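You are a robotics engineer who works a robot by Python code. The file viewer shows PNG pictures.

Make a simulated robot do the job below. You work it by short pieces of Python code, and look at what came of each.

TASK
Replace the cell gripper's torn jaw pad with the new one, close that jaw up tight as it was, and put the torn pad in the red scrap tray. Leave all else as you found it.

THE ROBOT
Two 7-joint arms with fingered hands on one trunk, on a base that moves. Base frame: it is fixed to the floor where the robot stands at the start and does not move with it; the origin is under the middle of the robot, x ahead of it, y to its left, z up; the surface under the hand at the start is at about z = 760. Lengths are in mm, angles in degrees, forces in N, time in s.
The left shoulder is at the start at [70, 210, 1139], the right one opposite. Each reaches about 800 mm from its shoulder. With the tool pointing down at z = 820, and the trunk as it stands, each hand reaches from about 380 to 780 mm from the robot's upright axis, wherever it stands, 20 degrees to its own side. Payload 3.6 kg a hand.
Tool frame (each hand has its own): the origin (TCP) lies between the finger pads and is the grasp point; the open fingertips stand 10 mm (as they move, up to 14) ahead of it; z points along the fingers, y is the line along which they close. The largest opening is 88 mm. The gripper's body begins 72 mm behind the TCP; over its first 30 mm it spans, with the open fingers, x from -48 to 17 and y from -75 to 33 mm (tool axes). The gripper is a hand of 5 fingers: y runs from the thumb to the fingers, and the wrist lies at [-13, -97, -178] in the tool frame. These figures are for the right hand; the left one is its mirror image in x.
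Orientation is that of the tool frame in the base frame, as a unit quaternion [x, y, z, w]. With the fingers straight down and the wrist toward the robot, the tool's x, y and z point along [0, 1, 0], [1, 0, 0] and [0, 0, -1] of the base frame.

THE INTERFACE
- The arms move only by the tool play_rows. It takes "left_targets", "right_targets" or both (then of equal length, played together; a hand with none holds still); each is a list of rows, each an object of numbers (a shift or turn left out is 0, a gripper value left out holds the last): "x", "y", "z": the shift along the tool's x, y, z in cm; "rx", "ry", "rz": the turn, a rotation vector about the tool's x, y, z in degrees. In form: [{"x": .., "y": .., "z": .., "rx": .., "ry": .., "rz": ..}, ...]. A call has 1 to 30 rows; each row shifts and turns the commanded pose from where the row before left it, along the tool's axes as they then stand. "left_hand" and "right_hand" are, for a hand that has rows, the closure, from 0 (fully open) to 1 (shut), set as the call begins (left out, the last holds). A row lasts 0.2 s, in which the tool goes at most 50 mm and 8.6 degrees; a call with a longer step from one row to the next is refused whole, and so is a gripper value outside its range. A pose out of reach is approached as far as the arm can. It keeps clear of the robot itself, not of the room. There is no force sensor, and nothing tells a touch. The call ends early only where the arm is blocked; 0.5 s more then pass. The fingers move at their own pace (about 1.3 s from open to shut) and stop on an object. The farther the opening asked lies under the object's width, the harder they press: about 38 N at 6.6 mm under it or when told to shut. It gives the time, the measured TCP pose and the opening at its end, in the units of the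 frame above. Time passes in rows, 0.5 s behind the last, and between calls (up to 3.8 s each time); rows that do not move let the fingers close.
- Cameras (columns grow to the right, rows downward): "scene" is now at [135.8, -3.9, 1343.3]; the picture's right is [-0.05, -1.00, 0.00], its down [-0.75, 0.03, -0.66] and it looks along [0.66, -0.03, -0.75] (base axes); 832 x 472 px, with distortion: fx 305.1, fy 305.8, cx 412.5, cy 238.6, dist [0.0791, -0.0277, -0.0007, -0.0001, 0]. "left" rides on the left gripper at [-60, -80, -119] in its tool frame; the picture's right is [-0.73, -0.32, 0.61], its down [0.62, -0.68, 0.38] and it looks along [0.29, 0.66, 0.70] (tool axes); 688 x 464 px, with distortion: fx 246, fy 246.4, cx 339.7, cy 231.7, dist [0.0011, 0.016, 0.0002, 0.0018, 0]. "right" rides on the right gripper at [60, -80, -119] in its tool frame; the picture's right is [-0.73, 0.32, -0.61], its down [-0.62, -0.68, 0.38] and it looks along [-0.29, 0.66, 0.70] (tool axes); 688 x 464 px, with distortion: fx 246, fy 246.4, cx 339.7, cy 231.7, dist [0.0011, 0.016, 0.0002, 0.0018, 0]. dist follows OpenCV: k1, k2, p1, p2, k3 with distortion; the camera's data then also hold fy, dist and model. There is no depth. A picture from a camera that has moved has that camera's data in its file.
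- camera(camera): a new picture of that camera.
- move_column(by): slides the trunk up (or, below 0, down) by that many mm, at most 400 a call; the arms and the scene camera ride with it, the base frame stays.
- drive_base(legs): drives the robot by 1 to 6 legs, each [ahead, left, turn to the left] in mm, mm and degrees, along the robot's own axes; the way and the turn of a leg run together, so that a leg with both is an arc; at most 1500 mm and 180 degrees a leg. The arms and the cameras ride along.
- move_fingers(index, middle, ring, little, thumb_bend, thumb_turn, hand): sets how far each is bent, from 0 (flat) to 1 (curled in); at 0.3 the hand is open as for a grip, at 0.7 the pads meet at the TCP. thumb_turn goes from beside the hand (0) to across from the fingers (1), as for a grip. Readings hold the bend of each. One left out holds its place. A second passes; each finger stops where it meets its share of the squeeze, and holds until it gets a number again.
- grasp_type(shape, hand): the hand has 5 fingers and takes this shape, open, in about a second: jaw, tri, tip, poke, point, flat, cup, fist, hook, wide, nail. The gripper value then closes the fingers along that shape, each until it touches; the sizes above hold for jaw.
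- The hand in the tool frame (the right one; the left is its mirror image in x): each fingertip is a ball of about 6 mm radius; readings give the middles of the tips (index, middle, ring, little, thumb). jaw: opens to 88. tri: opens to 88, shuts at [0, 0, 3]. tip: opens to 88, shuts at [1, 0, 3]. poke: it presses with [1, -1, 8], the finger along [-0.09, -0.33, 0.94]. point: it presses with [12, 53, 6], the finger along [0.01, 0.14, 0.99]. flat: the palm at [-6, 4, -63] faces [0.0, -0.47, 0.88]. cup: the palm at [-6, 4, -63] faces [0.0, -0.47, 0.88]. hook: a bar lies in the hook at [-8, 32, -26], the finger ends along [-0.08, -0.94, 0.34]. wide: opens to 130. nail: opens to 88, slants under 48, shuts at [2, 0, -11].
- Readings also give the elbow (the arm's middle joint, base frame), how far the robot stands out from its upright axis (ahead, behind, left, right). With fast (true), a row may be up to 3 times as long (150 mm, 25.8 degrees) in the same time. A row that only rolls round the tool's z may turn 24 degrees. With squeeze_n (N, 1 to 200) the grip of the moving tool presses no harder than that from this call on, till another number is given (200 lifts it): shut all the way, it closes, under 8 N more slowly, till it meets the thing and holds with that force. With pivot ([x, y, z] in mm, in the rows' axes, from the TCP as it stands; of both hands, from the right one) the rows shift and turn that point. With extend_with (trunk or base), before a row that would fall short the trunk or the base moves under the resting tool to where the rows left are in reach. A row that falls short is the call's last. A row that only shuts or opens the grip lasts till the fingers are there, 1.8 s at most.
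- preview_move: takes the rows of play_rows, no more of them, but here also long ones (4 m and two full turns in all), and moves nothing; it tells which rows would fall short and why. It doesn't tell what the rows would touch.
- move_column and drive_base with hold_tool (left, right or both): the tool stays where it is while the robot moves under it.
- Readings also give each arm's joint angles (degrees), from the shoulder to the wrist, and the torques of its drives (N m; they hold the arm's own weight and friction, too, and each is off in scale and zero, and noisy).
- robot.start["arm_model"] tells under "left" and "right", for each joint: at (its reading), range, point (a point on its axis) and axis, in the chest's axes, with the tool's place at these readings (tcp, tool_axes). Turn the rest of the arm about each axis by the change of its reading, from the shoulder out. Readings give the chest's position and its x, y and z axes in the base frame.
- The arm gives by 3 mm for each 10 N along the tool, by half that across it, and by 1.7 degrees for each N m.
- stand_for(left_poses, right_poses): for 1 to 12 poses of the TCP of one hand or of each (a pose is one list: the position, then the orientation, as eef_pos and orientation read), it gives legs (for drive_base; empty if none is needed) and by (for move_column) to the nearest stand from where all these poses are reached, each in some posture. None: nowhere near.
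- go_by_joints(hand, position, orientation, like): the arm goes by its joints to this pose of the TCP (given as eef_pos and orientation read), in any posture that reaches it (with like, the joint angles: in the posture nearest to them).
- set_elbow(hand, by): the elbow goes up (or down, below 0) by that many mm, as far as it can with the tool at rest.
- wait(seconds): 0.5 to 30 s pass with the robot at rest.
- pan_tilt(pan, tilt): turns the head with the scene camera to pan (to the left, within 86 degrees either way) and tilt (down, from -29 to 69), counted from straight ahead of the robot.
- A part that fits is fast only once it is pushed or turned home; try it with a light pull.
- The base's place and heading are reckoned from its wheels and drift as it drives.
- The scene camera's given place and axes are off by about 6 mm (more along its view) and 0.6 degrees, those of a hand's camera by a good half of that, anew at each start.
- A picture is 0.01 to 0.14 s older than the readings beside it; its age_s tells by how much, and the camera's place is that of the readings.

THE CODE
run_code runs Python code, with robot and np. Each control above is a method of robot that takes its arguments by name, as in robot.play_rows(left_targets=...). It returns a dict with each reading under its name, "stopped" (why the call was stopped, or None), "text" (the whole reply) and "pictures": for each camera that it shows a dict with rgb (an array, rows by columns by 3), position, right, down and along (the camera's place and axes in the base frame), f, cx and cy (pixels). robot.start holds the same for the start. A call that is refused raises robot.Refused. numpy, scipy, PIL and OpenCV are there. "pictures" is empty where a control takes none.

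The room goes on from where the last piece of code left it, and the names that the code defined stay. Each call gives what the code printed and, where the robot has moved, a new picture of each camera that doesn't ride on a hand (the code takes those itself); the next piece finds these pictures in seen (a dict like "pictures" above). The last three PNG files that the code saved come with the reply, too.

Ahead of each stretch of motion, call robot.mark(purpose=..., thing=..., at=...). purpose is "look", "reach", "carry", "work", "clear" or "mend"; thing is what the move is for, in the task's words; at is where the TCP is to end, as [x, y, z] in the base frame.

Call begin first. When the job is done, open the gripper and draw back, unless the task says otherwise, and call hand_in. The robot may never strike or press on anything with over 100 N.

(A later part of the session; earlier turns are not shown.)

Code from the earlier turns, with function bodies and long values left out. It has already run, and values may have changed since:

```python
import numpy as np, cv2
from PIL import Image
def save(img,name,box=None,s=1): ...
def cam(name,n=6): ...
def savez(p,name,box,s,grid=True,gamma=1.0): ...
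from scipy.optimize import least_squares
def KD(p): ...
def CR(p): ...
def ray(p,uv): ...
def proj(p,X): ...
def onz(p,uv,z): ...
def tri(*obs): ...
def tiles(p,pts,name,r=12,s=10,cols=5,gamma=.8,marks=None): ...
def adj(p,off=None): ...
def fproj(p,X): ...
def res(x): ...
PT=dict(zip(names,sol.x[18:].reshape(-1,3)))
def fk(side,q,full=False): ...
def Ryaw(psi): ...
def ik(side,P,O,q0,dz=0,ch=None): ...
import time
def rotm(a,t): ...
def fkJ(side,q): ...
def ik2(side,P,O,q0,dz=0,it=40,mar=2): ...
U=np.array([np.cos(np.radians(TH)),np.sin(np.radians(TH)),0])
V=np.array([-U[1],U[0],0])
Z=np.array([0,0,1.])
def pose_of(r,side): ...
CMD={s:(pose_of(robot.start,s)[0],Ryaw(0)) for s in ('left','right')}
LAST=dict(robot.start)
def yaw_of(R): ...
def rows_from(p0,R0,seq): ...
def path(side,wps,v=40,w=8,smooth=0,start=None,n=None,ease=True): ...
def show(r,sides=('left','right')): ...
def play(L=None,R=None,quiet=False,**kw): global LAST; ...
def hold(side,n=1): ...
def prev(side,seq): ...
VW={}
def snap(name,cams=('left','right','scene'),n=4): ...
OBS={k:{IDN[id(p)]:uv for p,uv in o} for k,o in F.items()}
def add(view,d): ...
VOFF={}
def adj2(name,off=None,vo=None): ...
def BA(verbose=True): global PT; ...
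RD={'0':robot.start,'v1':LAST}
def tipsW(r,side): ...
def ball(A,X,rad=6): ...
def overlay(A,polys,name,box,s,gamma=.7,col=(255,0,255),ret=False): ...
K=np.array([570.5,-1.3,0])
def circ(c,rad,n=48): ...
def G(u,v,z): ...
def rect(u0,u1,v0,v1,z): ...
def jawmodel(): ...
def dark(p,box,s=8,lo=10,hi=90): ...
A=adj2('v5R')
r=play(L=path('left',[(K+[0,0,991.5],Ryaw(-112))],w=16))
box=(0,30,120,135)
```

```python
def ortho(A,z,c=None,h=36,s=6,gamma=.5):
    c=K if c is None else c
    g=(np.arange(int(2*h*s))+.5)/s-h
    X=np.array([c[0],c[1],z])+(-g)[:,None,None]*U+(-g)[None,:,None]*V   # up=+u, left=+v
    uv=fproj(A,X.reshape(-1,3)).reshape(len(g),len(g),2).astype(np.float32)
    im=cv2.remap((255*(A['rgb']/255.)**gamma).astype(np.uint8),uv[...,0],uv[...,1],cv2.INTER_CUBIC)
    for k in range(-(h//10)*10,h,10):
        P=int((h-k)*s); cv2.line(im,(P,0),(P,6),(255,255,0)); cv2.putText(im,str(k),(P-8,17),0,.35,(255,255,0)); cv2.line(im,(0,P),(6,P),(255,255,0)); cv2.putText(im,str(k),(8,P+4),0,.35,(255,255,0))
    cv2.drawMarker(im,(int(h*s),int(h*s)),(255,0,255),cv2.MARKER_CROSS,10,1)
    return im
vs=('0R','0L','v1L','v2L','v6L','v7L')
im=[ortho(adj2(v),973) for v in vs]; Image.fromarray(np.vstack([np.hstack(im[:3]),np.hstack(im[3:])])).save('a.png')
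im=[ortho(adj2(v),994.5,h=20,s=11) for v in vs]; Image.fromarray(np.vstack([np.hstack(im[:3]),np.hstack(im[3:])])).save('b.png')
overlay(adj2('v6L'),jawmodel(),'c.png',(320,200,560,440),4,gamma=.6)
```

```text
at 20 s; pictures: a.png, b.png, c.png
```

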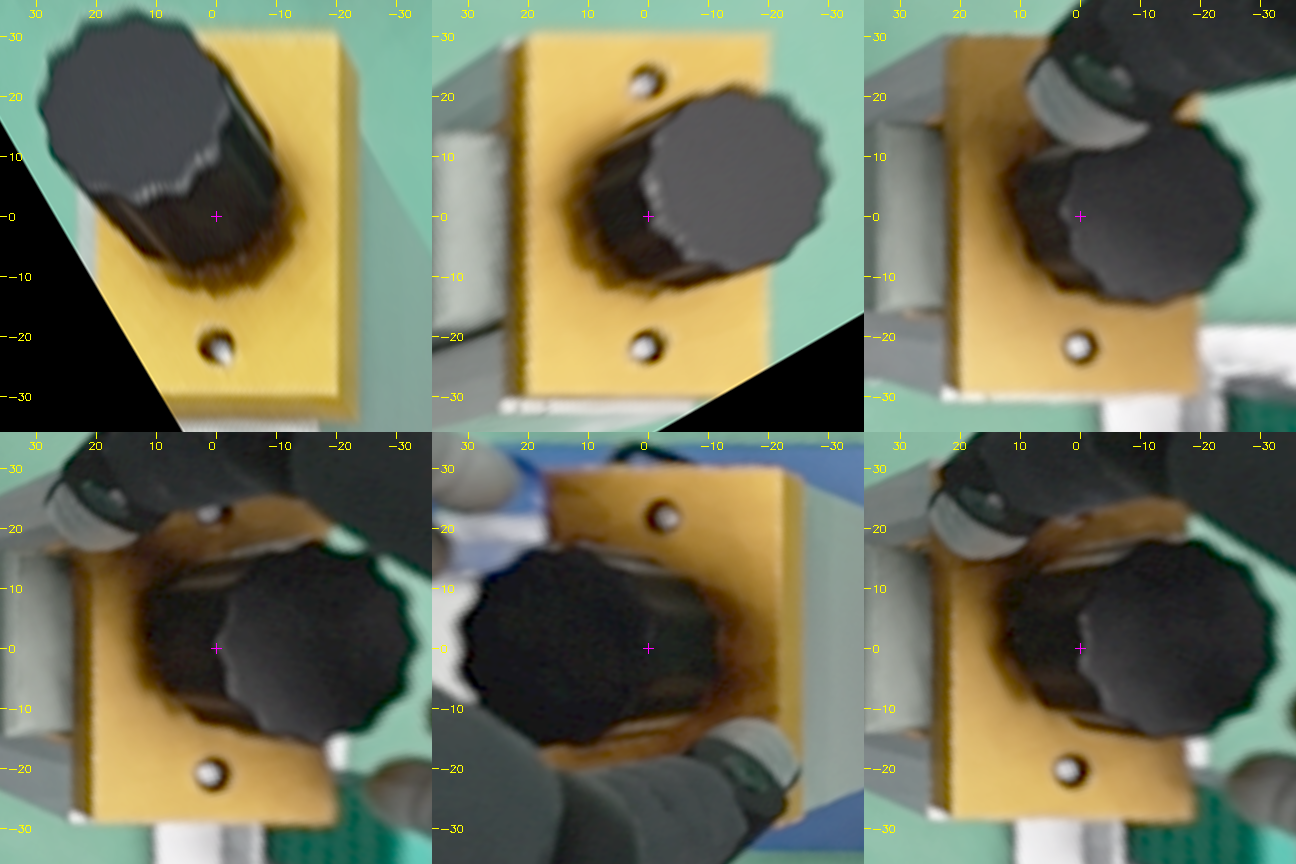

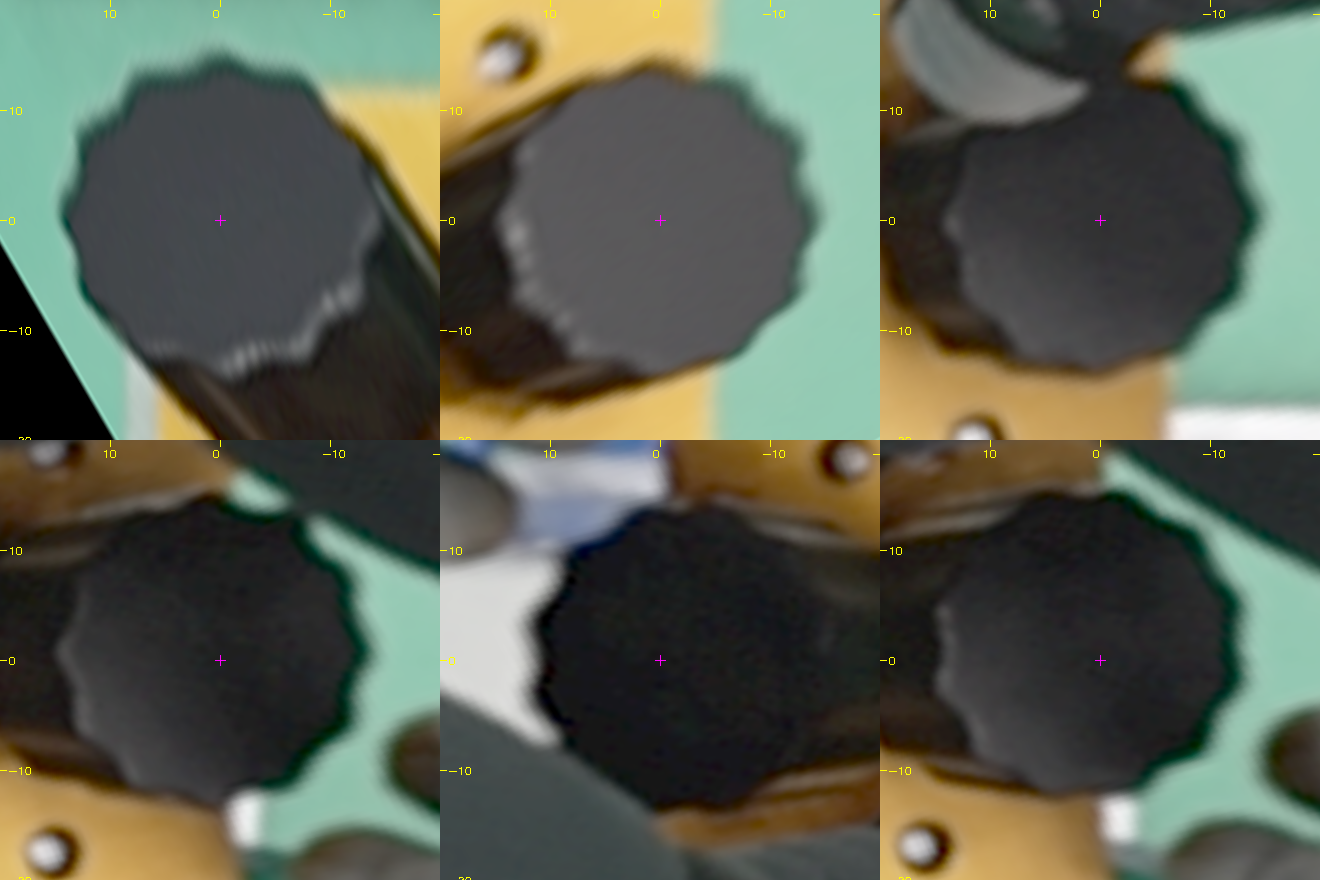

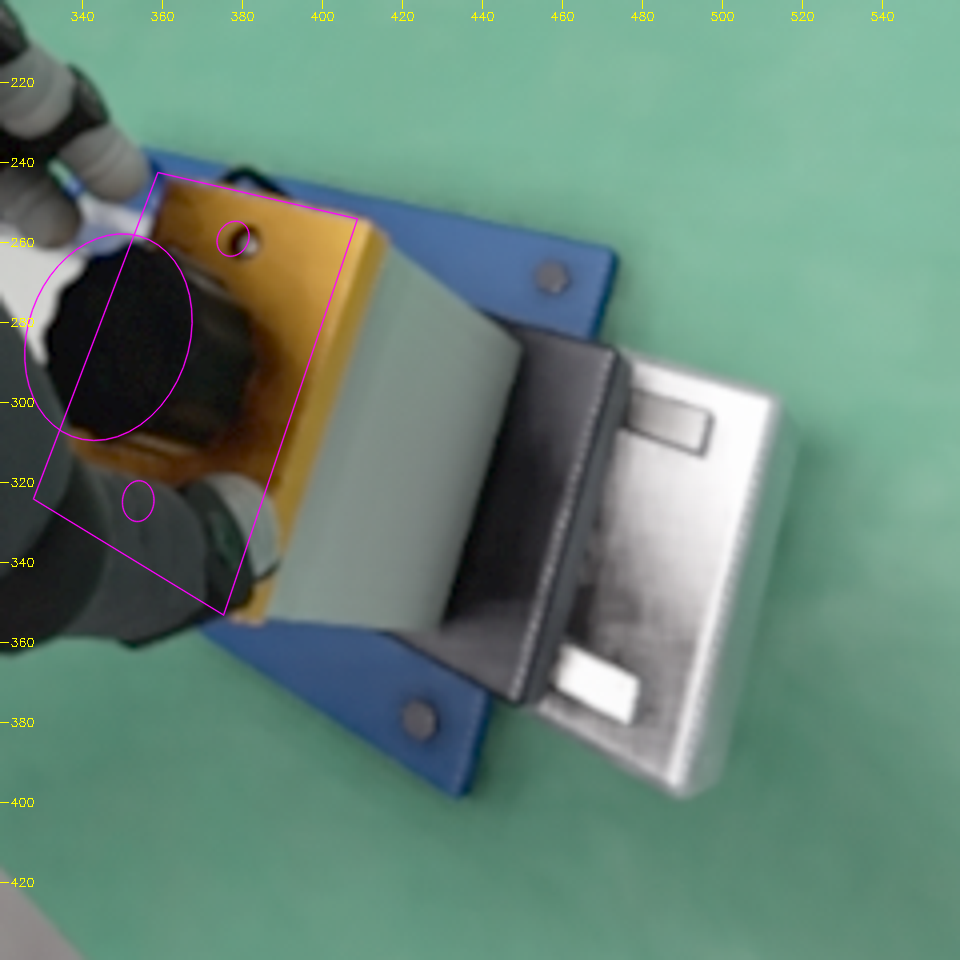

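```python
add('v6L',{'far hole':(380.8,259.6),'cap far-right':(412.5,254.5),'bolt fr':(457.3,268.5),'bolt nr':(424.3,379.3),'beam fr':(515.3,299),'beam nr':(487.5,397.3),'carr near right':(448.3,374.7),'jaw base near right':(429.5,357)})
add('0L',{'far hole':(585.7,147.8)})
add('v2L',{'near hole':(381.2,253.7),'cap near-right':(362.5,236.3),'cap near-left':(413.5,250.3),'jaw top near left':(418.7,251.5),'pad top near-left':(428,280.3),'pad top far-left':(407.7,335),'card nl':(405.3,226.7),'jaw base near left':(458,287)})
BA(False)
def toG(X): d=np.array(X)-K; return np.array([d@U,d@V,d[2]])
for k in PT:
    if abs(PT[k][1])<300 and PT[k][0]<700: print(k,toG(PT[k]).round(1),round(max(np.linalg.norm(fproj(adj2(v),PT[k])[0]-uv) for v,uv in OBS[k].items()),1))
```

```text
scene [  1.78  -3.57 -10.25   0.09  -0.08  -0.37]
left [-4.01 -0.72  7.81  0.01 -0.12  0.05]
right [-2.78  2.1   0.09 -0.09  0.12 -0.12]
0L [-0.09  0.19  0.45  0.01  0.04  0.09]
0R [-0.58  0.43  0.01 -0.03  0.04 -0.04]
0S [ 0.15 -0.29 -0.28  0.01 -0.01 -0.05]
v1L [-0.45  0.03  0.15 -0.    0.    0.05]
v2L [ 0.06 -0.07  0.22  0.   -0.02 -0.04]
v6L [-0.35 -0.3  -0.18 -0.01 -0.07 -0.08]
sd [0.6  0.63 2.06]
near hole [-21.7  -0.6 972.2] 0.2
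cap near-right [-29.7 -20.7 972.4] 0.3
cap near-left [-29.6  19.9 972.2] 0.5
cap far-left [ 30.3  19.4 972.3] 0.8
cap far-right [ 30.7 -21.  972.2] 0.3
knob top [ -0.6  -0.1 994.8] 1.4
pad top near-left [-16.4  29.9 961.4] 0.4
pad top far-left [ 17.1  30.  962.9] 0.3
carr near right [-36.6 -31.7 873.3] 1.2
carr near left [-36.2  26.7 872.6] 0.9
jaw base near right [-31.5 -13.9 875.5] 1.3
jaw base near left [-31.3  19.4 875.3] 2.0
jaw top near right [-31.1 -13.6 963.2] 0.0
beam nr [-40.8 -56.  847.3] 1.3
beam fr [ 41.3 -57.7 847.2] 0.5
beam nl [-40.4 282.8 847.2] 0.1
Lhole [-21.  226.8 972.2] 0.3
Lcap nl [-29.2 246.2 972.3] 0.2
card nl [-110.8 -118.5  763.8] 0.4
card nr [-110.9 -198.7  764.6] 0.2
card fl [ -30.7 -118.2  764.4] 0.1
new top nl [ -88.1 -150.3  844.4] 0.6
new top nr [ -87.3 -162.1  843. ] 0.3
new top fl [ -54.3 -149.6  843.3] 0.5
new top fr [ -54.5 -161.4  843.7] 0.4
new plate far [ -48.9 -164.9  845. ] 0.2
new plate near [ -92.7 -165.7  843. ] 0.3
bolt nl [-69.7 208.9 773. ] 0.1
bolt nr [-70.2  17.6 773.1] 0.4
card fr [ -31.  -198.3  764.9] 0.2
jaw top near left [-31.3  19.8 965.1] 0.4
bolt fr [ 70.9  17.6 773.1] 0.3
far hole [ 22.7  -0.7 972.2] 0.2
at 20 s; pictures: none, as the robot has not moved
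```

```python
K=K+0.45*U-0.6*V; print(K)
from scipy.ndimage import map_coordinates,gaussian_filter
GM=np.array([U,V,Z])
def GW(g): return K+np.array(g)@GM
D=dict(cu=30.,cv=20.2,cz=972.2,ct=6.,hu=22.2,hr=3.,ju=32.,jv0=-13.2,jv1=20.5,jz=966.2,jb=873.,au=37.,av0=-31.,av1=27.5,az=873.,bu=41.,bv0=-56.5,bv1=283.,bz=847.2,pu=16.8,pv=30.6,pz=962.,pb=880.,kz=994.,kr=13.9,ka=.45,kp=0.,kh=16.)
def seg(a,b,st=2.,m=1.5):
    a=np.array(a,float);b=np.array(b,float);L=np.linalg.norm(b-a);return a,b
def edges(D,parts):
    E=[]  # (points, tangents) in G coordinates, fixed counts
    def S(a,b,n,m=.08):
        a=np.array(a,float);b=np.array(b,float);t=np.linspace(m,1-m,n)[:,None];E.append((a+t*(b-a),np.tile((b-a)/np.linalg.norm(b-a),(n,1))))
    def R4(u,v0,v1,z,n1,n2):
        S((-u,v0,z),(u,v0,z),n1);S((-u,v1,z),(u,v1,z),n1);S((-u,v0,z),(-u,v1,z),n2);S((u,v0,z),(u,v1,z),n2)
    def C(cu,cv,z,r,n):
        t=np.linspace(0,2*np.pi,n,endpoint=False);E.append((np.stack([cu+r*np.cos(t),cv+r*np.sin(t),z+0*t],1),np.stack([-np.sin(t),np.cos(t),0*t],1)))
    d=D
    if 'cap' in parts:
        R4(d['cu'],-d['cv'],d['cv'],d['cz'],24,16);C(d['hu'],0,d['cz'],d['hr'],12);C(-d['hu'],0,d['cz'],d['hr'],12)
        S((-d['cu'],-d['cv'],d['cz']-d['ct']),(d['cu'],-d['cv'],d['cz']-d['ct']),20)
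    if 'jaw' in parts:
        for su in (-1,1):
            for v in (d['jv0'],d['jv1']): S((su*d['ju'],v,d['jb']),(su*d['ju'],v,d['jz']),20)
            S((su*d['ju'],d['jv0'],d['jz']),(su*d['ju'],d['jv1'],d['jz']),10)
        R4(d['ju'],d['jv0'],d['jv1'],d['az'],14,8);R4(d['au'],d['av0'],d['av1'],d['az'],14,12)
        S((-d['bu'],d['bv0'],d['bz']),(d['bu'],d['bv0'],d['bz']),14)
        for su in (-1,1): S((su*d['bu'],d['bv0'],d['bz']),(su*d['bu'],d['bv1'],d['bz']),40,.02)
    if 'top' in parts:
        S((-d['ju'],d['jv0'],d['jz']),(d['ju'],d['jv0'],d['jz']),24)
        for su in (-1,1): S((su*d['ju'],d['jv1'],d['jz']),(su*19,d['jv1'],d['jz']),6,.15)
    if 'knob' in parts:
        t=np.linspace(0,2*np.pi,96,endpoint=False);r=d['kr']+d['ka']*np.cos(12*(t-np.radians(d['kp'])))
        E.append((np.stack([d.get('ku',0)+r*np.cos(t),d.get('kv',0)+r*np.sin(t),d['kz']+0*t],1),np.stack([-np.sin(t),np.cos(t),0*t],1)))
    return np.vstack([e[0] for e in E]),np.vstack([e[1] for e in E])
def boxes(d,has=('cap','knob','pad')):
    B=[(-d['ju'],d['ju'],d['jv0'],d['jv1'],d['az'],d['jz']),(-d['au'],d['au'],d['av0'],d['av1'],d['az']-12,d['az']),(-d['bu'],d['bu'],d['bv0'],d['bv1'],d['bz']-35,d['bz']),(-32,32,195,247,873,973),(-14,14,213,241,973,995)]
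    if 'cap' in has:B.append((-d['cu'],d['cu'],-d['cv'],d['cv'],d['cz']-d['ct'],d['cz']))
    if 'knob' in has:B+=[(-14,14,-8,8,d['kz']-17,d['kz']),(-8,8,-14,14,d['kz']-17,d['kz']),(-11.5,11.5,-11.5,11.5,d['kz']-17,d['kz'])]
    if 'pad' in has:B.append((-d['pu']-1,d['pu']+1,d['jv1'],d['pv']+1,d['pb'],d['pz']+1))
    return np.array(B)
def visible(A,Pg,B):
    o=toG(A['position']);d=o-Pg;ok=np.ones(len(Pg),bool)
    for b in B:
        lo=b[::2]+.25;hi=b[1::2]-.25;t1=(lo-Pg)/d;t2=(hi-Pg)/d
        tn=np.minimum(t1,t2).max(1);tf=np.maximum(t1,t2).min(1);ok&=~((tf>tn)&(tf>0)&(tn<1))
    return ok
def find_edges(A,Pw,Tw,rng,thr=5):
    img=A.get('g')
    if img is None: img=(255*(A['rgb']/255.)**.8)
    uv=fproj(A,Pw);t=fproj(A,Pw+.3*Tw)-uv;t/=np.linalg.norm(t,axis=1)[:,None];n=np.stack([-t[:,1],t[:,0]],1)
    s=np.arange(-rng-1,rng+1.01,.25);prof=0
    for a in (-.7,0,.7):
        Q=uv[:,None]+s[None,:,None]*n[:,None]+a*t[:,None]
        prof=prof+cv2.remap(img.astype(np.float32),Q[...,0].astype(np.float32),Q[...,1].astype(np.float32),cv2.INTER_CUBIC)/3
    g=np.linalg.norm(prof[:,4:]-prof[:,:-4],axis=2);ss=s[2:-2]
    pk=np.zeros_like(g,bool);pk[:,1:-1]=(g[:,1:-1]>=g[:,:-2])&(g[:,1:-1]>g[:,2:])
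    sc=np.sqrt(g)*pk*np.exp(-.5*(ss/(rng*.8))**2);j=sc.argmax(1).clip(1,len(ss)-2);i=np.arange(len(j))
    den=g[i,j-1]-2*g[i,j]+g[i,j+1];off=np.clip(.5*(g[i,j-1]-g[i,j+1])/np.where(abs(den)>1e-6,den,-1e-6),-1,1)
    d=ss[j]+.25*off;H,W=img.shape[:2]
    ok=(sc.max(1)>0)&(g[i,j]>thr)&(uv[:,0]>3)&(uv[:,0]<W-4)&(uv[:,1]>3)&(uv[:,1]<H-4)&((Pw-A['position'])@A['along']>20)
    return uv+d[:,None]*n,n,ok,np.clip(g[i,j]/25,.2,1)
def handmask(name,uv):
    """True where the camera's own hand may hide the point"""
    p=VW[name]
    if p['cam']=='scene': return np.zeros(len(uv),bool)
    x=uv[:,0] if p['cam']=='left' else 688-uv[:,0];y=uv[:,1]
    from matplotlib.path import Path
    return Path([(0,170),(300,170),(350,225),(325,265),(340,312),(392,318),(398,350),(360,368),(240,340),(160,464),(0,464)]).contains_points(np.c_[x,y])
try: import matplotlib
except Exception as e:
    def handmask(name,uv):
        p=VW[name]
        if p['cam']=='scene': return np.zeros(len(uv),bool)
        x=uv[:,0] if p['cam']=='left' else 688-uv[:,0];y=uv[:,1]
        poly=np.array([(0,170),(300,170),(350,225),(325,265),(340,312),(392,318),(398,350),(360,368),(240,340),(160,464),(0,464)],np.float32)
        return np.array([cv2.pointPolygonTest(poly,(float(a),float(b)),False)>0 for a,b in zip(x,y)])
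def fit(views,keys=(),parts=('cap','jaw'),has=('cap','knob','pad'),d=None,rngs=(4,2.5,1.5,1.2),cams=True,mask=None,efun=None,prior=1.5,pr=True):
    d=dict(D if d is None else d);efun=efun or (lambda d:edges(d,parts))
    for rng in rngs:
        Pg,Tg=efun(d);M=[]
        for v in views:
            A=adj2(v);q,n,ok,w=find_edges(A,GW(Pg),Tg@GM,rng);ok&=visible(A,Pg,boxes(d,has))&~(mask or handmask)(v,q);M.append((q[ok],n[ok],w[ok],ok))
        nk=len(keys);k0=np.array([d[k] for k in keys])
        def res(x):
            dd=dict(d);dd.update(zip(keys,x[:nk]));P=GW(efun(dd)[0]);r=[(x[:nk]-k0)/20]
            for j,v in enumerate(views):
                vo=x[nk+6*j:nk+6*j+6] if cams else None;q,n,w,ok=M[j]
                e=((fproj(adj2(v,vo=vo),P[ok])-q)*n).sum(1)/(rng*.25);r.append(w*np.sign(e)*np.sqrt(np.log1p(e*e)))
                if cams:r.append(vo/[1,1,1,.15,.15,.15]/prior)
            return np.concatenate(r)
        x0=np.r_[k0,np.concatenate([VOFF.get(v,np.zeros(6)) for v in views]) if cams else []]
        s=least_squares(res,x0,x_scale='jac',max_nfev=25);d.update(zip(keys,s.x[:nk]))
        if cams:
            for j,v in enumerate(views):VOFF[v]=s.x[nk+6*j:nk+6*j+6]
    if pr:
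        P=GW(efun(d)[0])
        for j,v in enumerate(views):
            q,n,w,ok=M[j];e=((fproj(adj2(v),P[ok])-q)*n).sum(1);print(v,ok.sum(),'med %.2f'%np.median(abs(e)),VOFF.get(v))
        if keys:print({k:round(float(d[k]),2) for k in keys})
    return d
def showfit(v,d,parts,has,box,s,efun=None,gamma=.6):
    A=adj2(v);Pg,_=efun(d) if efun else edges(d,parts);ok=visible(A,Pg,boxes(d,has));im=overlay(A,[],'',box,s,gamma=gamma,ret=True)
    for q in (fproj(A,GW(Pg[ok]))+.5-box[:2])*s-.5: cv2.circle(im,(int(q[0]*16),int(q[1]*16)),20,(255,0,255),-1,cv2.LINE_AA,4)
    return im
t0=time.time()
vs=['0L','0R','0S','v1L','v2L','v6L','v7L']
fit(vs,pr=False,rngs=(4,2.5))
D=fit(vs,keys=('cv','ct','hu','hr','ju','jv0','jv1','jz','au','av0','av1','az','bu','bv0','bz'),rngs=(2.5,1.5,1.2))
print(time.time()-t0)
Image.fromarray(np.hstack([showfit('v7L',D,('cap','jaw'),('cap','knob','pad'),(330,220,500,390),4),showfit('v6L',D,('cap','jaw'),('cap','knob','pad'),(340,230,520,400),4)])).save('a.png')
Image.fromarray(np.hstack([showfit('0R',D,('cap','jaw'),('cap','knob','pad'),(0,40,170,230),4),showfit('0L',D,('cap','jaw'),('cap','knob','pad'),(520,90,688,280),4)])).save('b.png')
```

```text
[571.08  -1.77   0.  ]
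0L 248 med 0.21 [ 3.   -1.41  0.7  -0.28 -0.21  0.07]
0R 214 med 0.13 [-2.47 -0.66  0.92  0.08  0.18 -0.23]
0S 237 med 0.17 [ 0.57 -0.97  3.06 -0.02 -0.1  -0.02]
v1L 161 med 0.20 [-0.19  0.36  0.39  0.13 -0.04  0.22]
v2L 141 med 0.16 [-0.42  0.37  0.61  0.29  0.18  0.17]
v6L 168 med 0.22 [-0.22 -0.76  1.92 -0.2  -0.01 -0.09]
v7L 145 med 0.15 [-0.62 -0.35  1.27  0.29  0.12  0.16]
{'cv': 20.0, 'ct': 6.99, 'hu': 22.08, 'hr': 2.97, 'ju': 31.83, 'jv0': -13.08, 'jv1': 19.71, 'jz': 965.88, 'au': 37.0, 'av0': -30.91, 'av1': 26.84, 'az': 874.09, 'bu': 40.5, 'bv0': -56.17, 'bz': 846.29}
25.404595136642456
at 20 s; pictures: a.png, b.png
```

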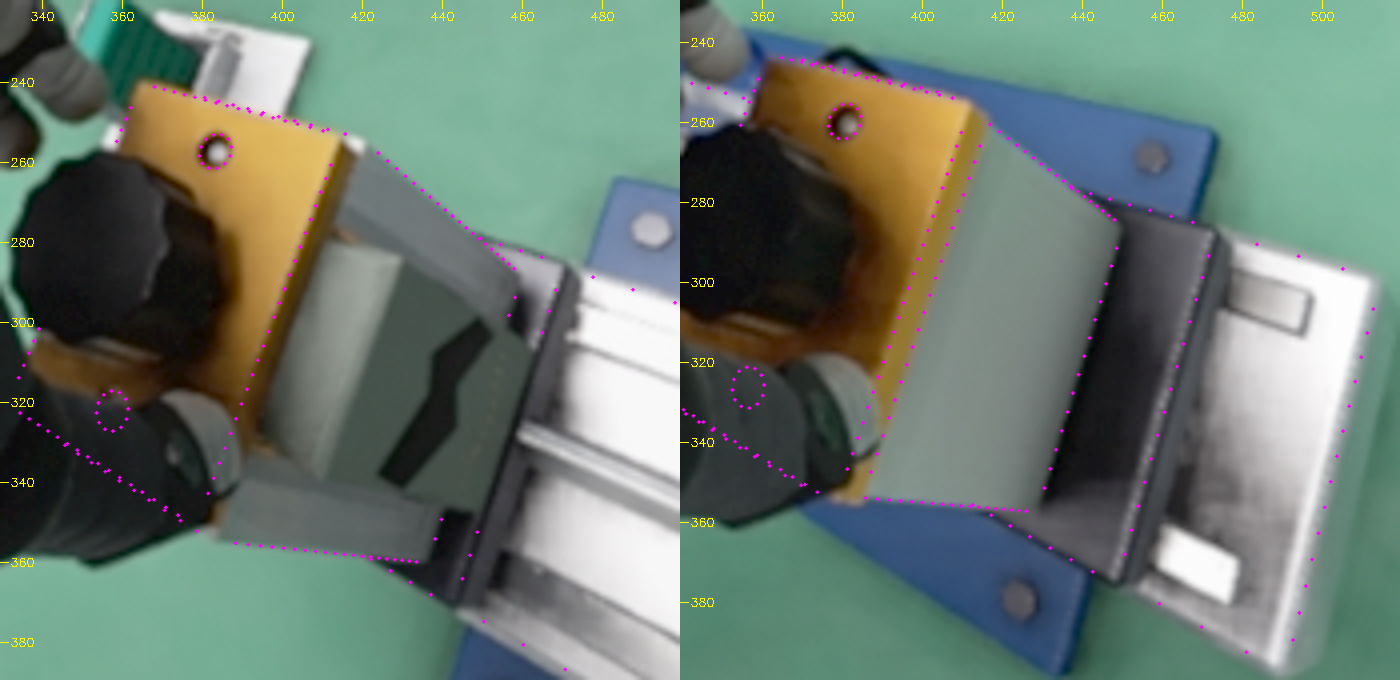

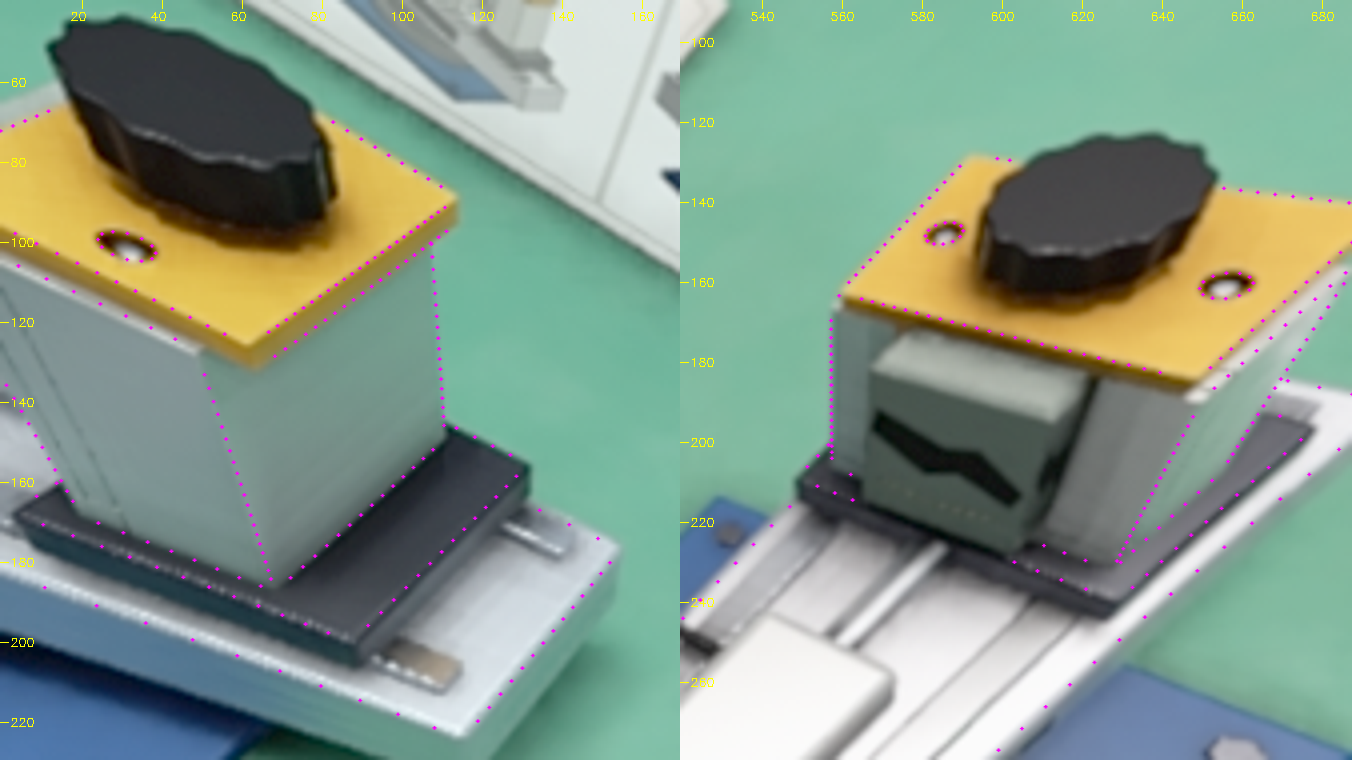

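```python
D['jz']=965.2
D=fit(['0L','0R','v1L','v2L'],keys=('kz','kp','kr','ka'),parts=('knob',),has=('cap','pad'),cams=False,rngs=(2,1.2,1))
def knobfit(v,z0=None,pr=True):
    best=[]
    for kp in (0,10,20):
        d=dict(D,kp=kp,kz=z0 or D['kz']);d=fit(v,keys=('kz','kp'),parts=('knob',),has=('cap','pad'),cams=False,rngs=(3,1.5,1),d=d,pr=False)
        Pg,Tg=edges(d,('knob',));sc=0
        for vv in v:
            A=adj2(vv);q,n,ok,w=find_edges(A,GW(Pg),Tg@GM,1);e=((fproj(A,GW(Pg))-q)*n).sum(1);sc+=(w*ok*np.exp(-(e/.3)**2)*~handmask(vv,q)).sum()
        best.append((sc,d['kz'],d['kp']%30))
    b=max(best)
    if pr: print(v,'rise %.2f phase %.1f score %.1f'%(b[1]-D['kz'],b[2],b[0]))
    return b
fit(['v6R','v7R','v5L'],rngs=(4,2,1.2))
for v in ['0L','0R','v1L','v2L','v5L','v6L','v7L','v6R','v7R']: knobfit([v])
```

```text
0L 95 med 0.27 [ 3.   -1.41  0.7  -0.28 -0.21  0.07]
0R 94 med 0.14 [-2.47 -0.66  0.92  0.08  0.18 -0.23]
v1L 64 med 0.32 [-0.19  0.36  0.39  0.13 -0.04  0.22]
v2L 80 med 0.31 [-0.42  0.37  0.61  0.29  0.18  0.17]
{'kz': 993.93, 'kp': 0.12, 'kr': 14.05, 'ka': 0.46}
v6R 205 med 0.22 [-3.13 -0.48  1.37  0.02  0.22 -0.15]
v7R 201 med 0.23 [-1.68 -0.19  1.61  0.08  0.08 -0.18]
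v5L 167 med 0.18 [-1.24  0.86  2.44 -0.13  0.14 -0.03]
['0L'] rise -0.26 phase 29.9 score 57.5
['0R'] rise -0.01 phase 0.2 score 56.5
['v1L'] rise 0.39 phase 0.4 score 37.6
['v2L'] rise 0.02 phase 0.2 score 34.1
['v5L'] rise 0.00 phase 11.3 score 29.8
['v6L'] rise -0.06 phase 16.6 score 39.2
['v7L'] rise 0.61 phase 16.3 score 39.3
['v6R'] rise 0.46 phase 16.6 score 14.8
['v7R'] rise 0.51 phase 15.7 score 27.9
at 20 s; pictures: none, as the robot has not moved
```

```python
def toolpose(v):
    """tool pose that the localized hand camera implies"""
    side=VW[v]['cam'];p,R=pose_of(RD[v[:-1]],side);A0=adj2(v,vo=np.zeros(6));A1=adj2(v)
    C0=np.array([A0['right'],A0['down'],A0['along']]);C1=np.array([A1['right'],A1['down'],A1['along']]);M=C1.T@C0
    return A1['position']+M@(p-A0['position']),M@R
for v in ['v1L','v2L','v5L','v6L','v7L']:
    p,R=toolpose(v);print(v,p,'knob in tool',R.T@(G(0,0,986)-p),'tilt',R[:,2]*57.3,'yaw %.1f'%yaw_of(R),RD[v[:-1]]['left_eef_pos'])
```

```text
v1L [ 562.48   -3.03 1030.9 ] knob in tool [ 7.5  -4.31 44.9 ] tilt [  0.03   0.15 -57.3 ] yaw -112.2 [562.2, -2.5, 1031.0]
v2L [571.06  -2.17 990.25] knob in tool [-0.11 -0.38  4.25] tilt [ -0.31   0.16 -57.3 ] yaw -112.3 [571.3, -1.5, 990.6]
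v5L [570.74   1.37 989.62] knob in tool [-1.58 -2.74  3.63] tilt [  0.27  -0.01 -57.3 ] yaw 66.0 [572.2, -0.4, 991.2]
v6L [573.03   0.53 990.76] knob in tool [ 0.86 -2.88  4.76] tilt [  0.06  -0.12 -57.3 ] yaw 66.1 [572.9, -1.0, 991.8]
v7L [571.16  -3.57 991.49] knob in tool [-0.74 -1.7   5.47] tilt [ -0.32  -0.6  -57.3 ] yaw -112.2 [571.8, -1.9, 991.8]
at 20 s; pictures: none, as the robot has not moved
```

```python
KC=np.array([570.2,-1.7,0])
NV=[8]
def look(cams=('left','right')):
    n='v%d'%NV[0];NV[0]+=1;snap(n,cams);RD[n]=LAST;return n
def roll(psi,w=16,side='left'): return path(side,[(CMD[side][0],Ryaw(psi))],w=w)
def meas(n,z0,cs='LR'):
    vs=[n+c for c in cs];fit(vs,rngs=(4,2,1.2),pr=False)
    return [knobfit([v],z0) for v in vs]
def stroke(zg,bias=2):
    play(L=[(KC+[0,0,zg],CMD['left'][1])],left_hand=1.0,squeeze_n=30,quiet=True)
    s=[(KC+[0,0,zg+bias],CMD['left'][1])]
    s+=path('left',[(s[0][0],Ryaw(66))],w=14,start=s[0])
    r=play(L=s);print(r['left_fingertips'][:2],r['left_fingertips'][4])
robot.mark(purpose='work',thing="knob of the jaw with the torn pad",at=[571,-2,993])
stroke(991)
n=look();meas(n,995,'L')
Image.fromarray(np.hstack([overlay(adj2(n+'L'),[],'',(310,230,420,340),5,gamma=.45,ret=True),overlay(adj2(n+'R'),[],'',(0,20,120,130),5,gamma=.45,ret=True)])).save('a.png')
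```

```text
left t 25.6 pos [566.9   0.4 993.6] yaw 66.0 err [-3.3  2.1  0.6] rot [ 0.25  0.06 -0.01] w 15.9
   q [124.0, -16.2, -142.3, 65.6, 120.2, -80.9, 124.3] tq [16.67, 3.65, 1.94, -7.8, -1.58, 1.5, 0.39]
[[-6.8, 16.8, 2.7], [5.5, 14.0, 3.3]] [3.7, -17.2, 1.9]
['v8L'] rise 0.46 phase 15.9 score 31.4
at 26 s; pictures: scene, a.png
```

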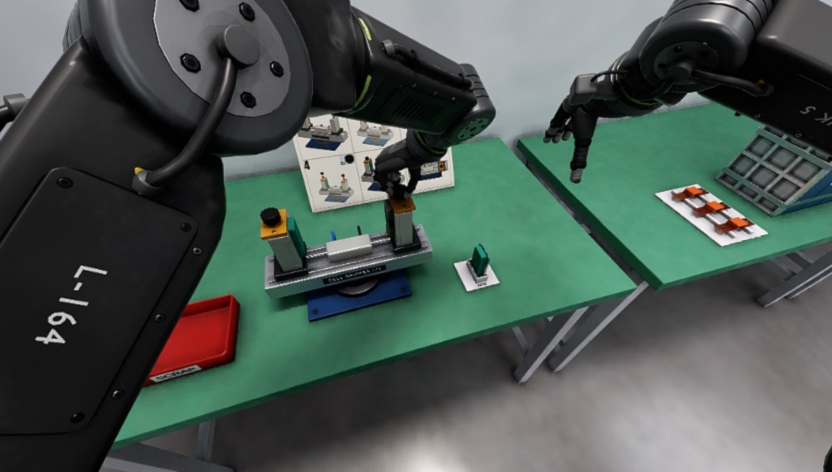

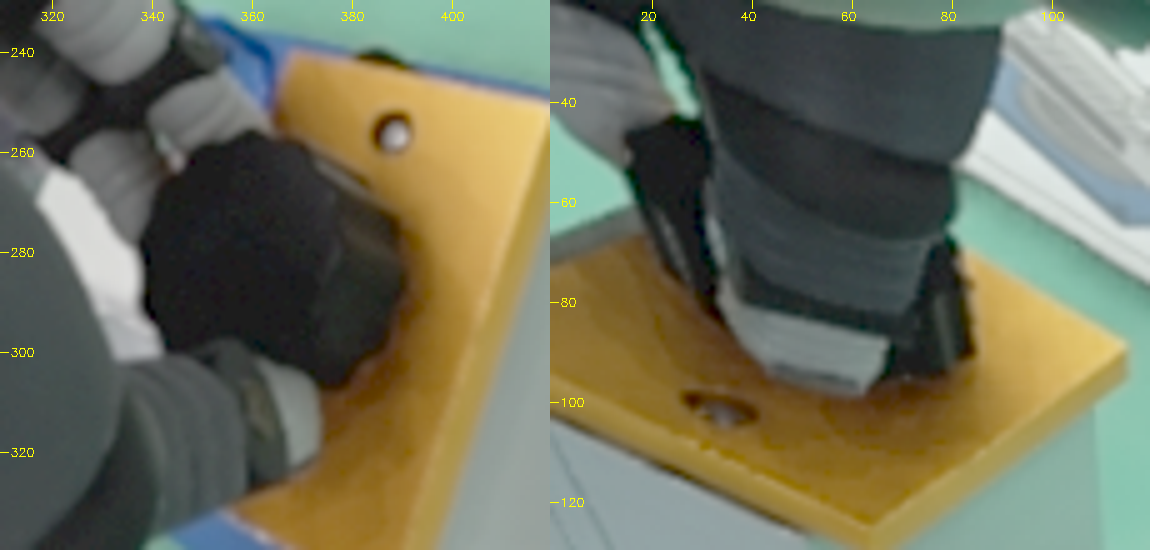

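```python
print(VOFF['v8L'],VOFF['v8R'],VOFF['v6R'])
print(LAST['text'])
Image.fromarray(np.hstack([overlay(adj2(v),[],'',(0,20,170,270),3,gamma=.55,ret=True) for v in ('0R','v6R','v8R')])).save('a.png')
Image.fromarray(np.hstack([showfit('v8L',D,('cap','jaw','knob'),('cap','pad'),(320,220,500,400),4),showfit('v8R',D,('cap','jaw','knob'),('cap','pad'),(0,30,170,210),4)])).save('b.png')
```

```text
Traceback (most recent call last):
  File "code27", line 2, in <module>
    print(VOFF['v8L'],VOFF['v8R'],VOFF['v6R'])
                      ~~~~^^^^^^^
KeyError: 'v8R'
at 26 s; pictures: none, as the robot has not moved
```

```python
fit(['v8R'],parts=('jaw',),rngs=(4,2,1.2));fit(['v8L'],parts=('jaw',),rngs=(4,2,1.2))
print(LAST['text'])
Image.fromarray(np.hstack([overlay(adj2(v),[],'',(0,20,170,270),3,gamma=.55,ret=True) for v in ('0R','v6R','v8R')])).save('a.png')
Image.fromarray(np.hstack([showfit('v8L',D,('cap','jaw','knob'),('cap','pad'),(320,220,500,400),4),showfit('v8R',D,('cap','jaw','knob'),('cap','pad'),(0,30,170,210),4)])).save('b.png')
```

```text
v8R 133 med 0.20 [-1.81  0.    1.33  0.04 -0.02 -0.07]
v8L 105 med 0.16 [ 0.4   0.94  1.68  0.01  0.15 -0.08]
clock: 25.6
left_eef_pos: [566.9, 0.4, 993.6]
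left_orientation: [0.208, 0.978, 0.002, -0.001]
left_grip_width: 15.9
left_shape: tri
left_bend: [0.61, 0.64, 1.0, 1.0, 0.6, 1.0]
left_fingertips: [[-6.8, 16.8, 2.7], [5.5, 14.0, 3.3], [20.9, -3.9, -55.0], [30.8, -5.2, -58.4], [3.7, -17.2, 1.9]]
left_joint angles: [124.0, -16.2, -142.3, 65.6, 120.2, -80.9, 124.3]
left_joint torques: [16.67, 3.65, 1.94, -7.8, -1.58, 1.5, 0.39]
left_elbow: [322.6, 107.0, 1283.4]
right_eef_pos: [514.4, -239.7, 1094.9]
right_orientation: [0.707, 0.707, -0.001, 0.0]
right_grip_width: 87.5
right_shape: jaw
right_bend: [0.3, 0.3, 0.3, 0.3, 0.3, 0.97]
right_fingertips: [[5.2, 48.3, 2.4], [-8.9, 50.2, 2.9], [-23.0, 50.6, -0.2], [-36.1, 48.1, -16.4], [-0.1, -50.3, 0.7]]
right_joint angles: [109.7, 61.5, -88.7, 114.4, -103.3, 80.8, -126.2]
right_joint torques: [9.58, -1.99, 5.88, 0.06, -0.44, -0.27, 0.09]
right_elbow: [232.8, -464.4, 1201.0]
left joints allow a turn about the tool's z of: [180.0, 0.0]
trunk travel left (down, up): [-675.0, 265.0]
robot x, y, heading: [-0.9, -1.5, -0.2]
stands out: [602.0, 267.0, 276.0, 532.0]
chest position: [0.6, -0.2, 1139.5]
chest axes: [[1.0, 0.0002, -0.0008], [-0.0002, 1.0, 0.0005], [0.0008, -0.0005, 1.0]]
head pan, tilt: [-2.6, 48.5]
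at 26 s; pictures: a.png, b.png
```

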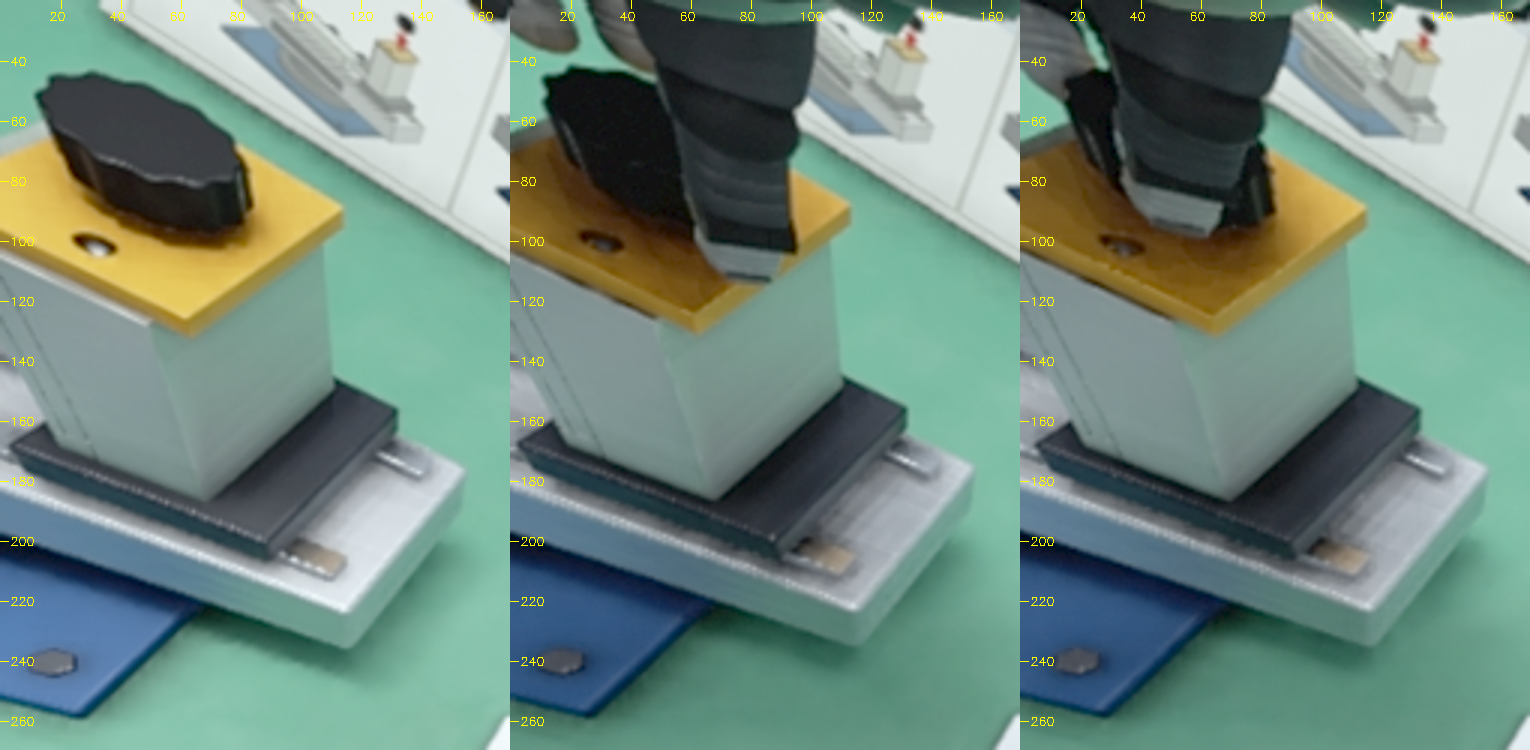

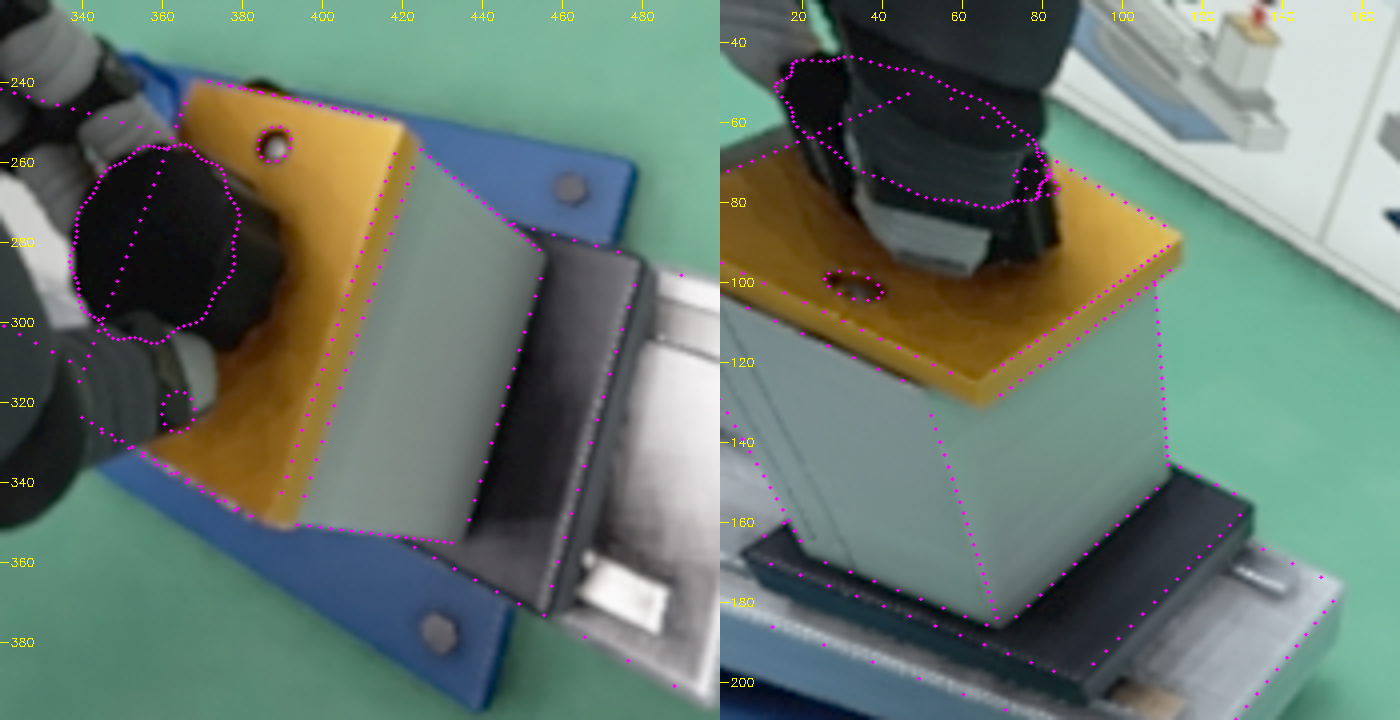

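```python
def wrench(r,r0,side='left',sig=np.array([.7,.7,.6,.4,.12,.12,.04])):
    q=np.array(r[side+'_joint angles']);p,o,J,_=fkJ(side,q);J=J.copy();J[:3]/=1000;J[3:]/=300
    dt=np.array(r[side+'_joint torques'])-np.array(r0[side+'_joint torques'])
    A=np.vstack([J.T/sig[:,None],np.diag([1/30]*3+[1/.3,1/.3,1/1.])]);b=np.r_[dt/sig,np.zeros(6)]
    w=np.linalg.lstsq(A,b,rcond=None)[0];C=np.linalg.inv(A.T@A)
    print('F',w[:3].round(1),'M',w[3:].round(2),'sd',np.sqrt(np.diag(C)).round(2),'res',(J.T@w-dt).round(2));return w
wrench(RD['v8'],RD['v6']);wrench(RD['v5'],RD['v6']);wrench(RD['v3'],RD['v2']);wrench(RD['v7'],RD['v2'])
for v in ['v8L','v8R']: knobfit([v],995)
im=[ortho(adj2(v),994.5,h=20,s=11,gamma=.35) for v in ('v5L','v6L','v8L')]; Image.fromarray(np.hstack(im)).save('b.png')
```

```text
F [10.1 -5.1  2.1] M [ 0.06 -0.    0.12] sd [1.46 1.26 1.17 0.23 0.24 0.16] res [ 0.02  0.34  0.22  0.09 -0.01  0.01  0.  ]
F [5.7 0.9 3.3] M [0.04 0.01 0.11] sd [1.46 1.26 1.17 0.23 0.24 0.16] res [-0.09  0.41  0.38  0.09 -0.02 -0.    0.  ]
F [ 1.5 -1.   1.6] M [ 0.15  0.04 -0.07] sd [1.54 1.03 1.09 0.2  0.27 0.16] res [-0.16  0.59  0.16  0.23  0.01  0.02 -0.  ]
F [ 0.1 -0.1  1.5] M [ 0.14  0.04 -0.11] sd [1.55 1.03 1.1  0.2  0.27 0.16] res [-0.3   0.58  0.37  0.23 -0.    0.02 -0.  ]
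['v8L'] rise 0.58 phase 15.9 score 30.3
['v8R'] rise 1.04 phase 15.7 score 15.5
at 26 s; pictures: b.png
```

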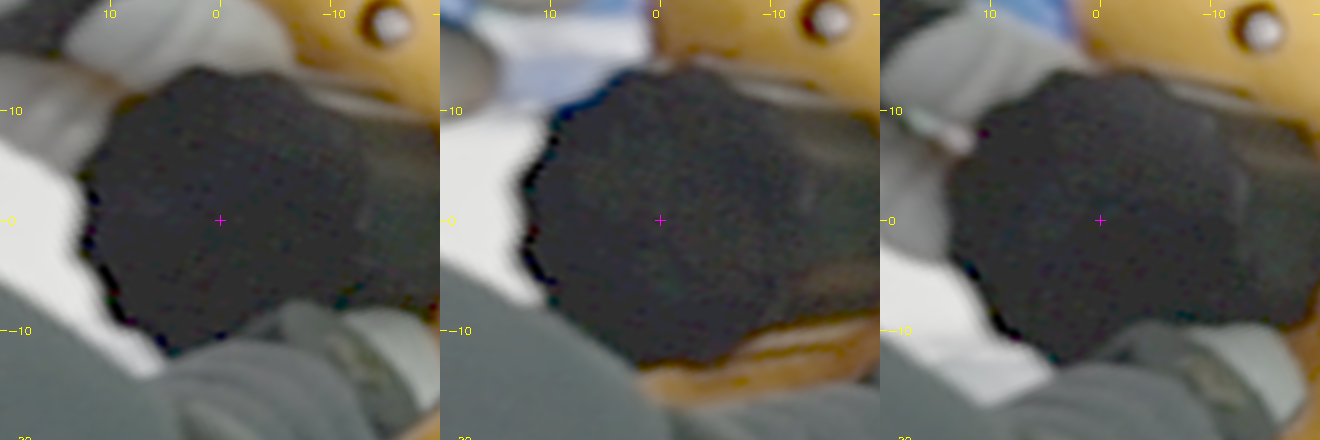

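```python
def back(zg):
    play(L=[(KC+[0,0,zg],CMD['left'][1])],left_hand=0.5,quiet=True)
    play(L=roll(-112,16),quiet=True)
back(991)
n=look();meas(n,995)
stroke(991)
n=look();meas(n,995.5);wrench(LAST,RD['v6'])
Image.fromarray(np.hstack([overlay(adj2(n+'L'),[],'',(310,230,420,340),5,gamma=.45,ret=True),overlay(adj2(n+'R'),[],'',(0,20,120,130),5,gamma=.45,ret=True)])).save('a.png')
```

```text
['v9L'] rise 1.01 phase 6.0 score 34.1
['v9R'] rise 1.08 phase 5.9 score 19.9
left t 35.1 pos [570.3  -0.1 992.2] yaw 66.0 err [ 0.1  1.6 -0.8] rot [-0.1  -0.45 -0.01] w 14.5
   q [124.1, -16.3, -142.4, 65.6, 120.2, -80.5, 124.7] tq [17.72, 4.21, 0.55, -6.81, -1.44, 0.11, 0.23]
[[-8.6, 14.2, 4.0], [9.8, 13.7, 2.8]] [-0.7, -17.5, 3.0]
['v10L'] rise 0.88 phase 6.8 score 24.9
['v10R'] rise 1.91 phase 6.9 score 13.9
F [ 5.  -0.5  4.8] M [ 0.07 -0.04  0.09] sd [1.46 1.26 1.17 0.23 0.24 0.16] res [-0.36  0.7   0.69  0.02 -0.02 -0.01  0.  ]
at 35 s; pictures: scene, a.png
```

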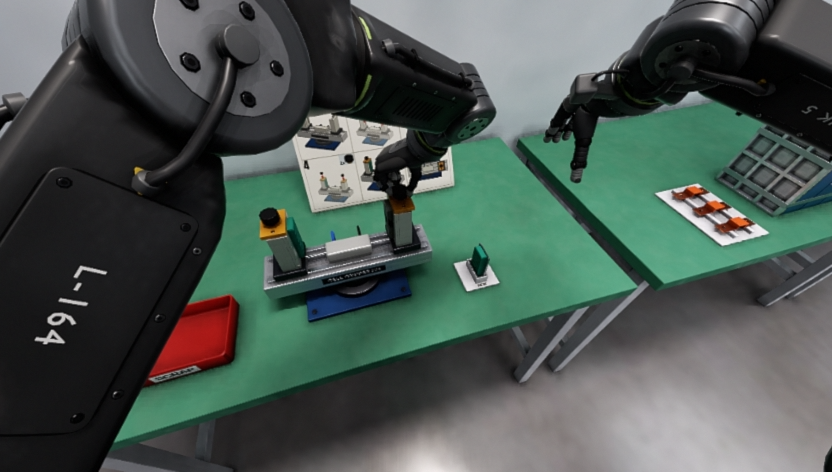

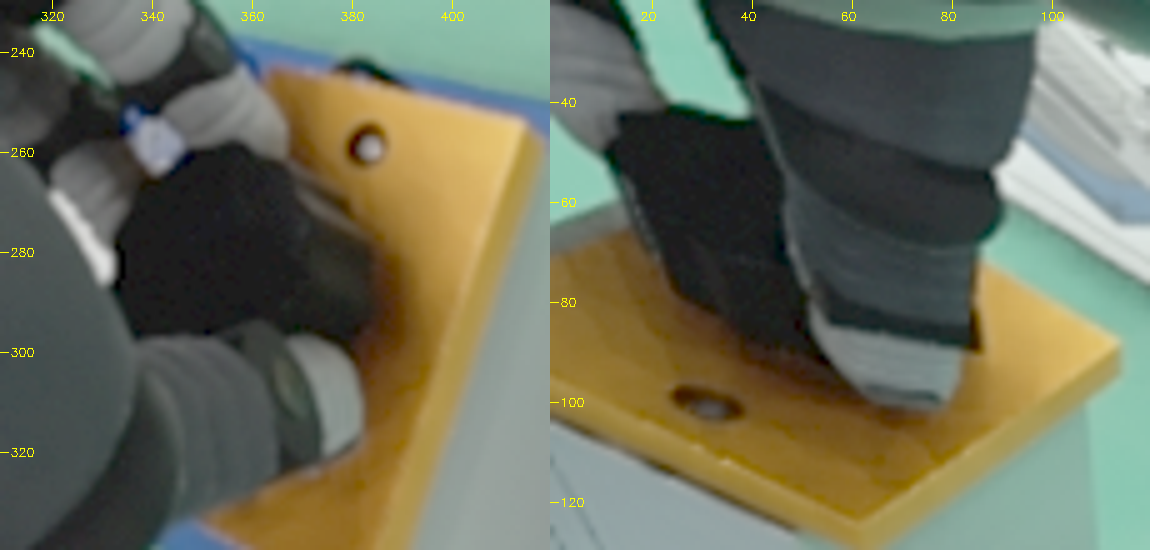

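```python
def view(n): Image.fromarray(np.hstack([overlay(adj2(n+'L'),[],'',(310,230,420,340),5,gamma=.45,ret=True),overlay(adj2(n+'R'),[],'',(0,20,120,130),5,gamma=.45,ret=True)])).save('a.png')
back(991.5)
n=look();meas(n,995.5)
stroke(991.5,2.5)
n=look();meas(n,996);wrench(LAST,RD['v6']);view(n)
```

```text
['v11L'] rise 1.66 phase 11.6 score 35.4
['v11R'] rise 1.71 phase 12.0 score 28.9
left t 44.9 pos [569.    0.1 993.8] yaw 65.9 err [-1.2  1.8 -0.2] rot [ 0.29 -0.3  -0.13] w 19.0
   q [124.4, -16.6, -142.9, 65.5, 120.7, -80.4, 124.1] tq [19.27, 5.28, 1.34, -9.04, -2.38, 1.8, 0.52]
[[-0.5, 16.3, 2.8], [11.3, 11.5, 2.7]] [3.5, -16.6, 1.8]
['v12L'] rise 1.71 phase 18.6 score 27.9
['v12R'] rise 2.39 phase 17.6 score 12.9
F [13.2 -4.2  5.1] M [-0.1  -0.09  0.02] sd [1.46 1.26 1.17 0.23 0.24 0.16] res [-0.54 -0.11  0.2  -0.28 -0.01 -0.03 -0.  ]
at 45 s; pictures: scene, a.png
```

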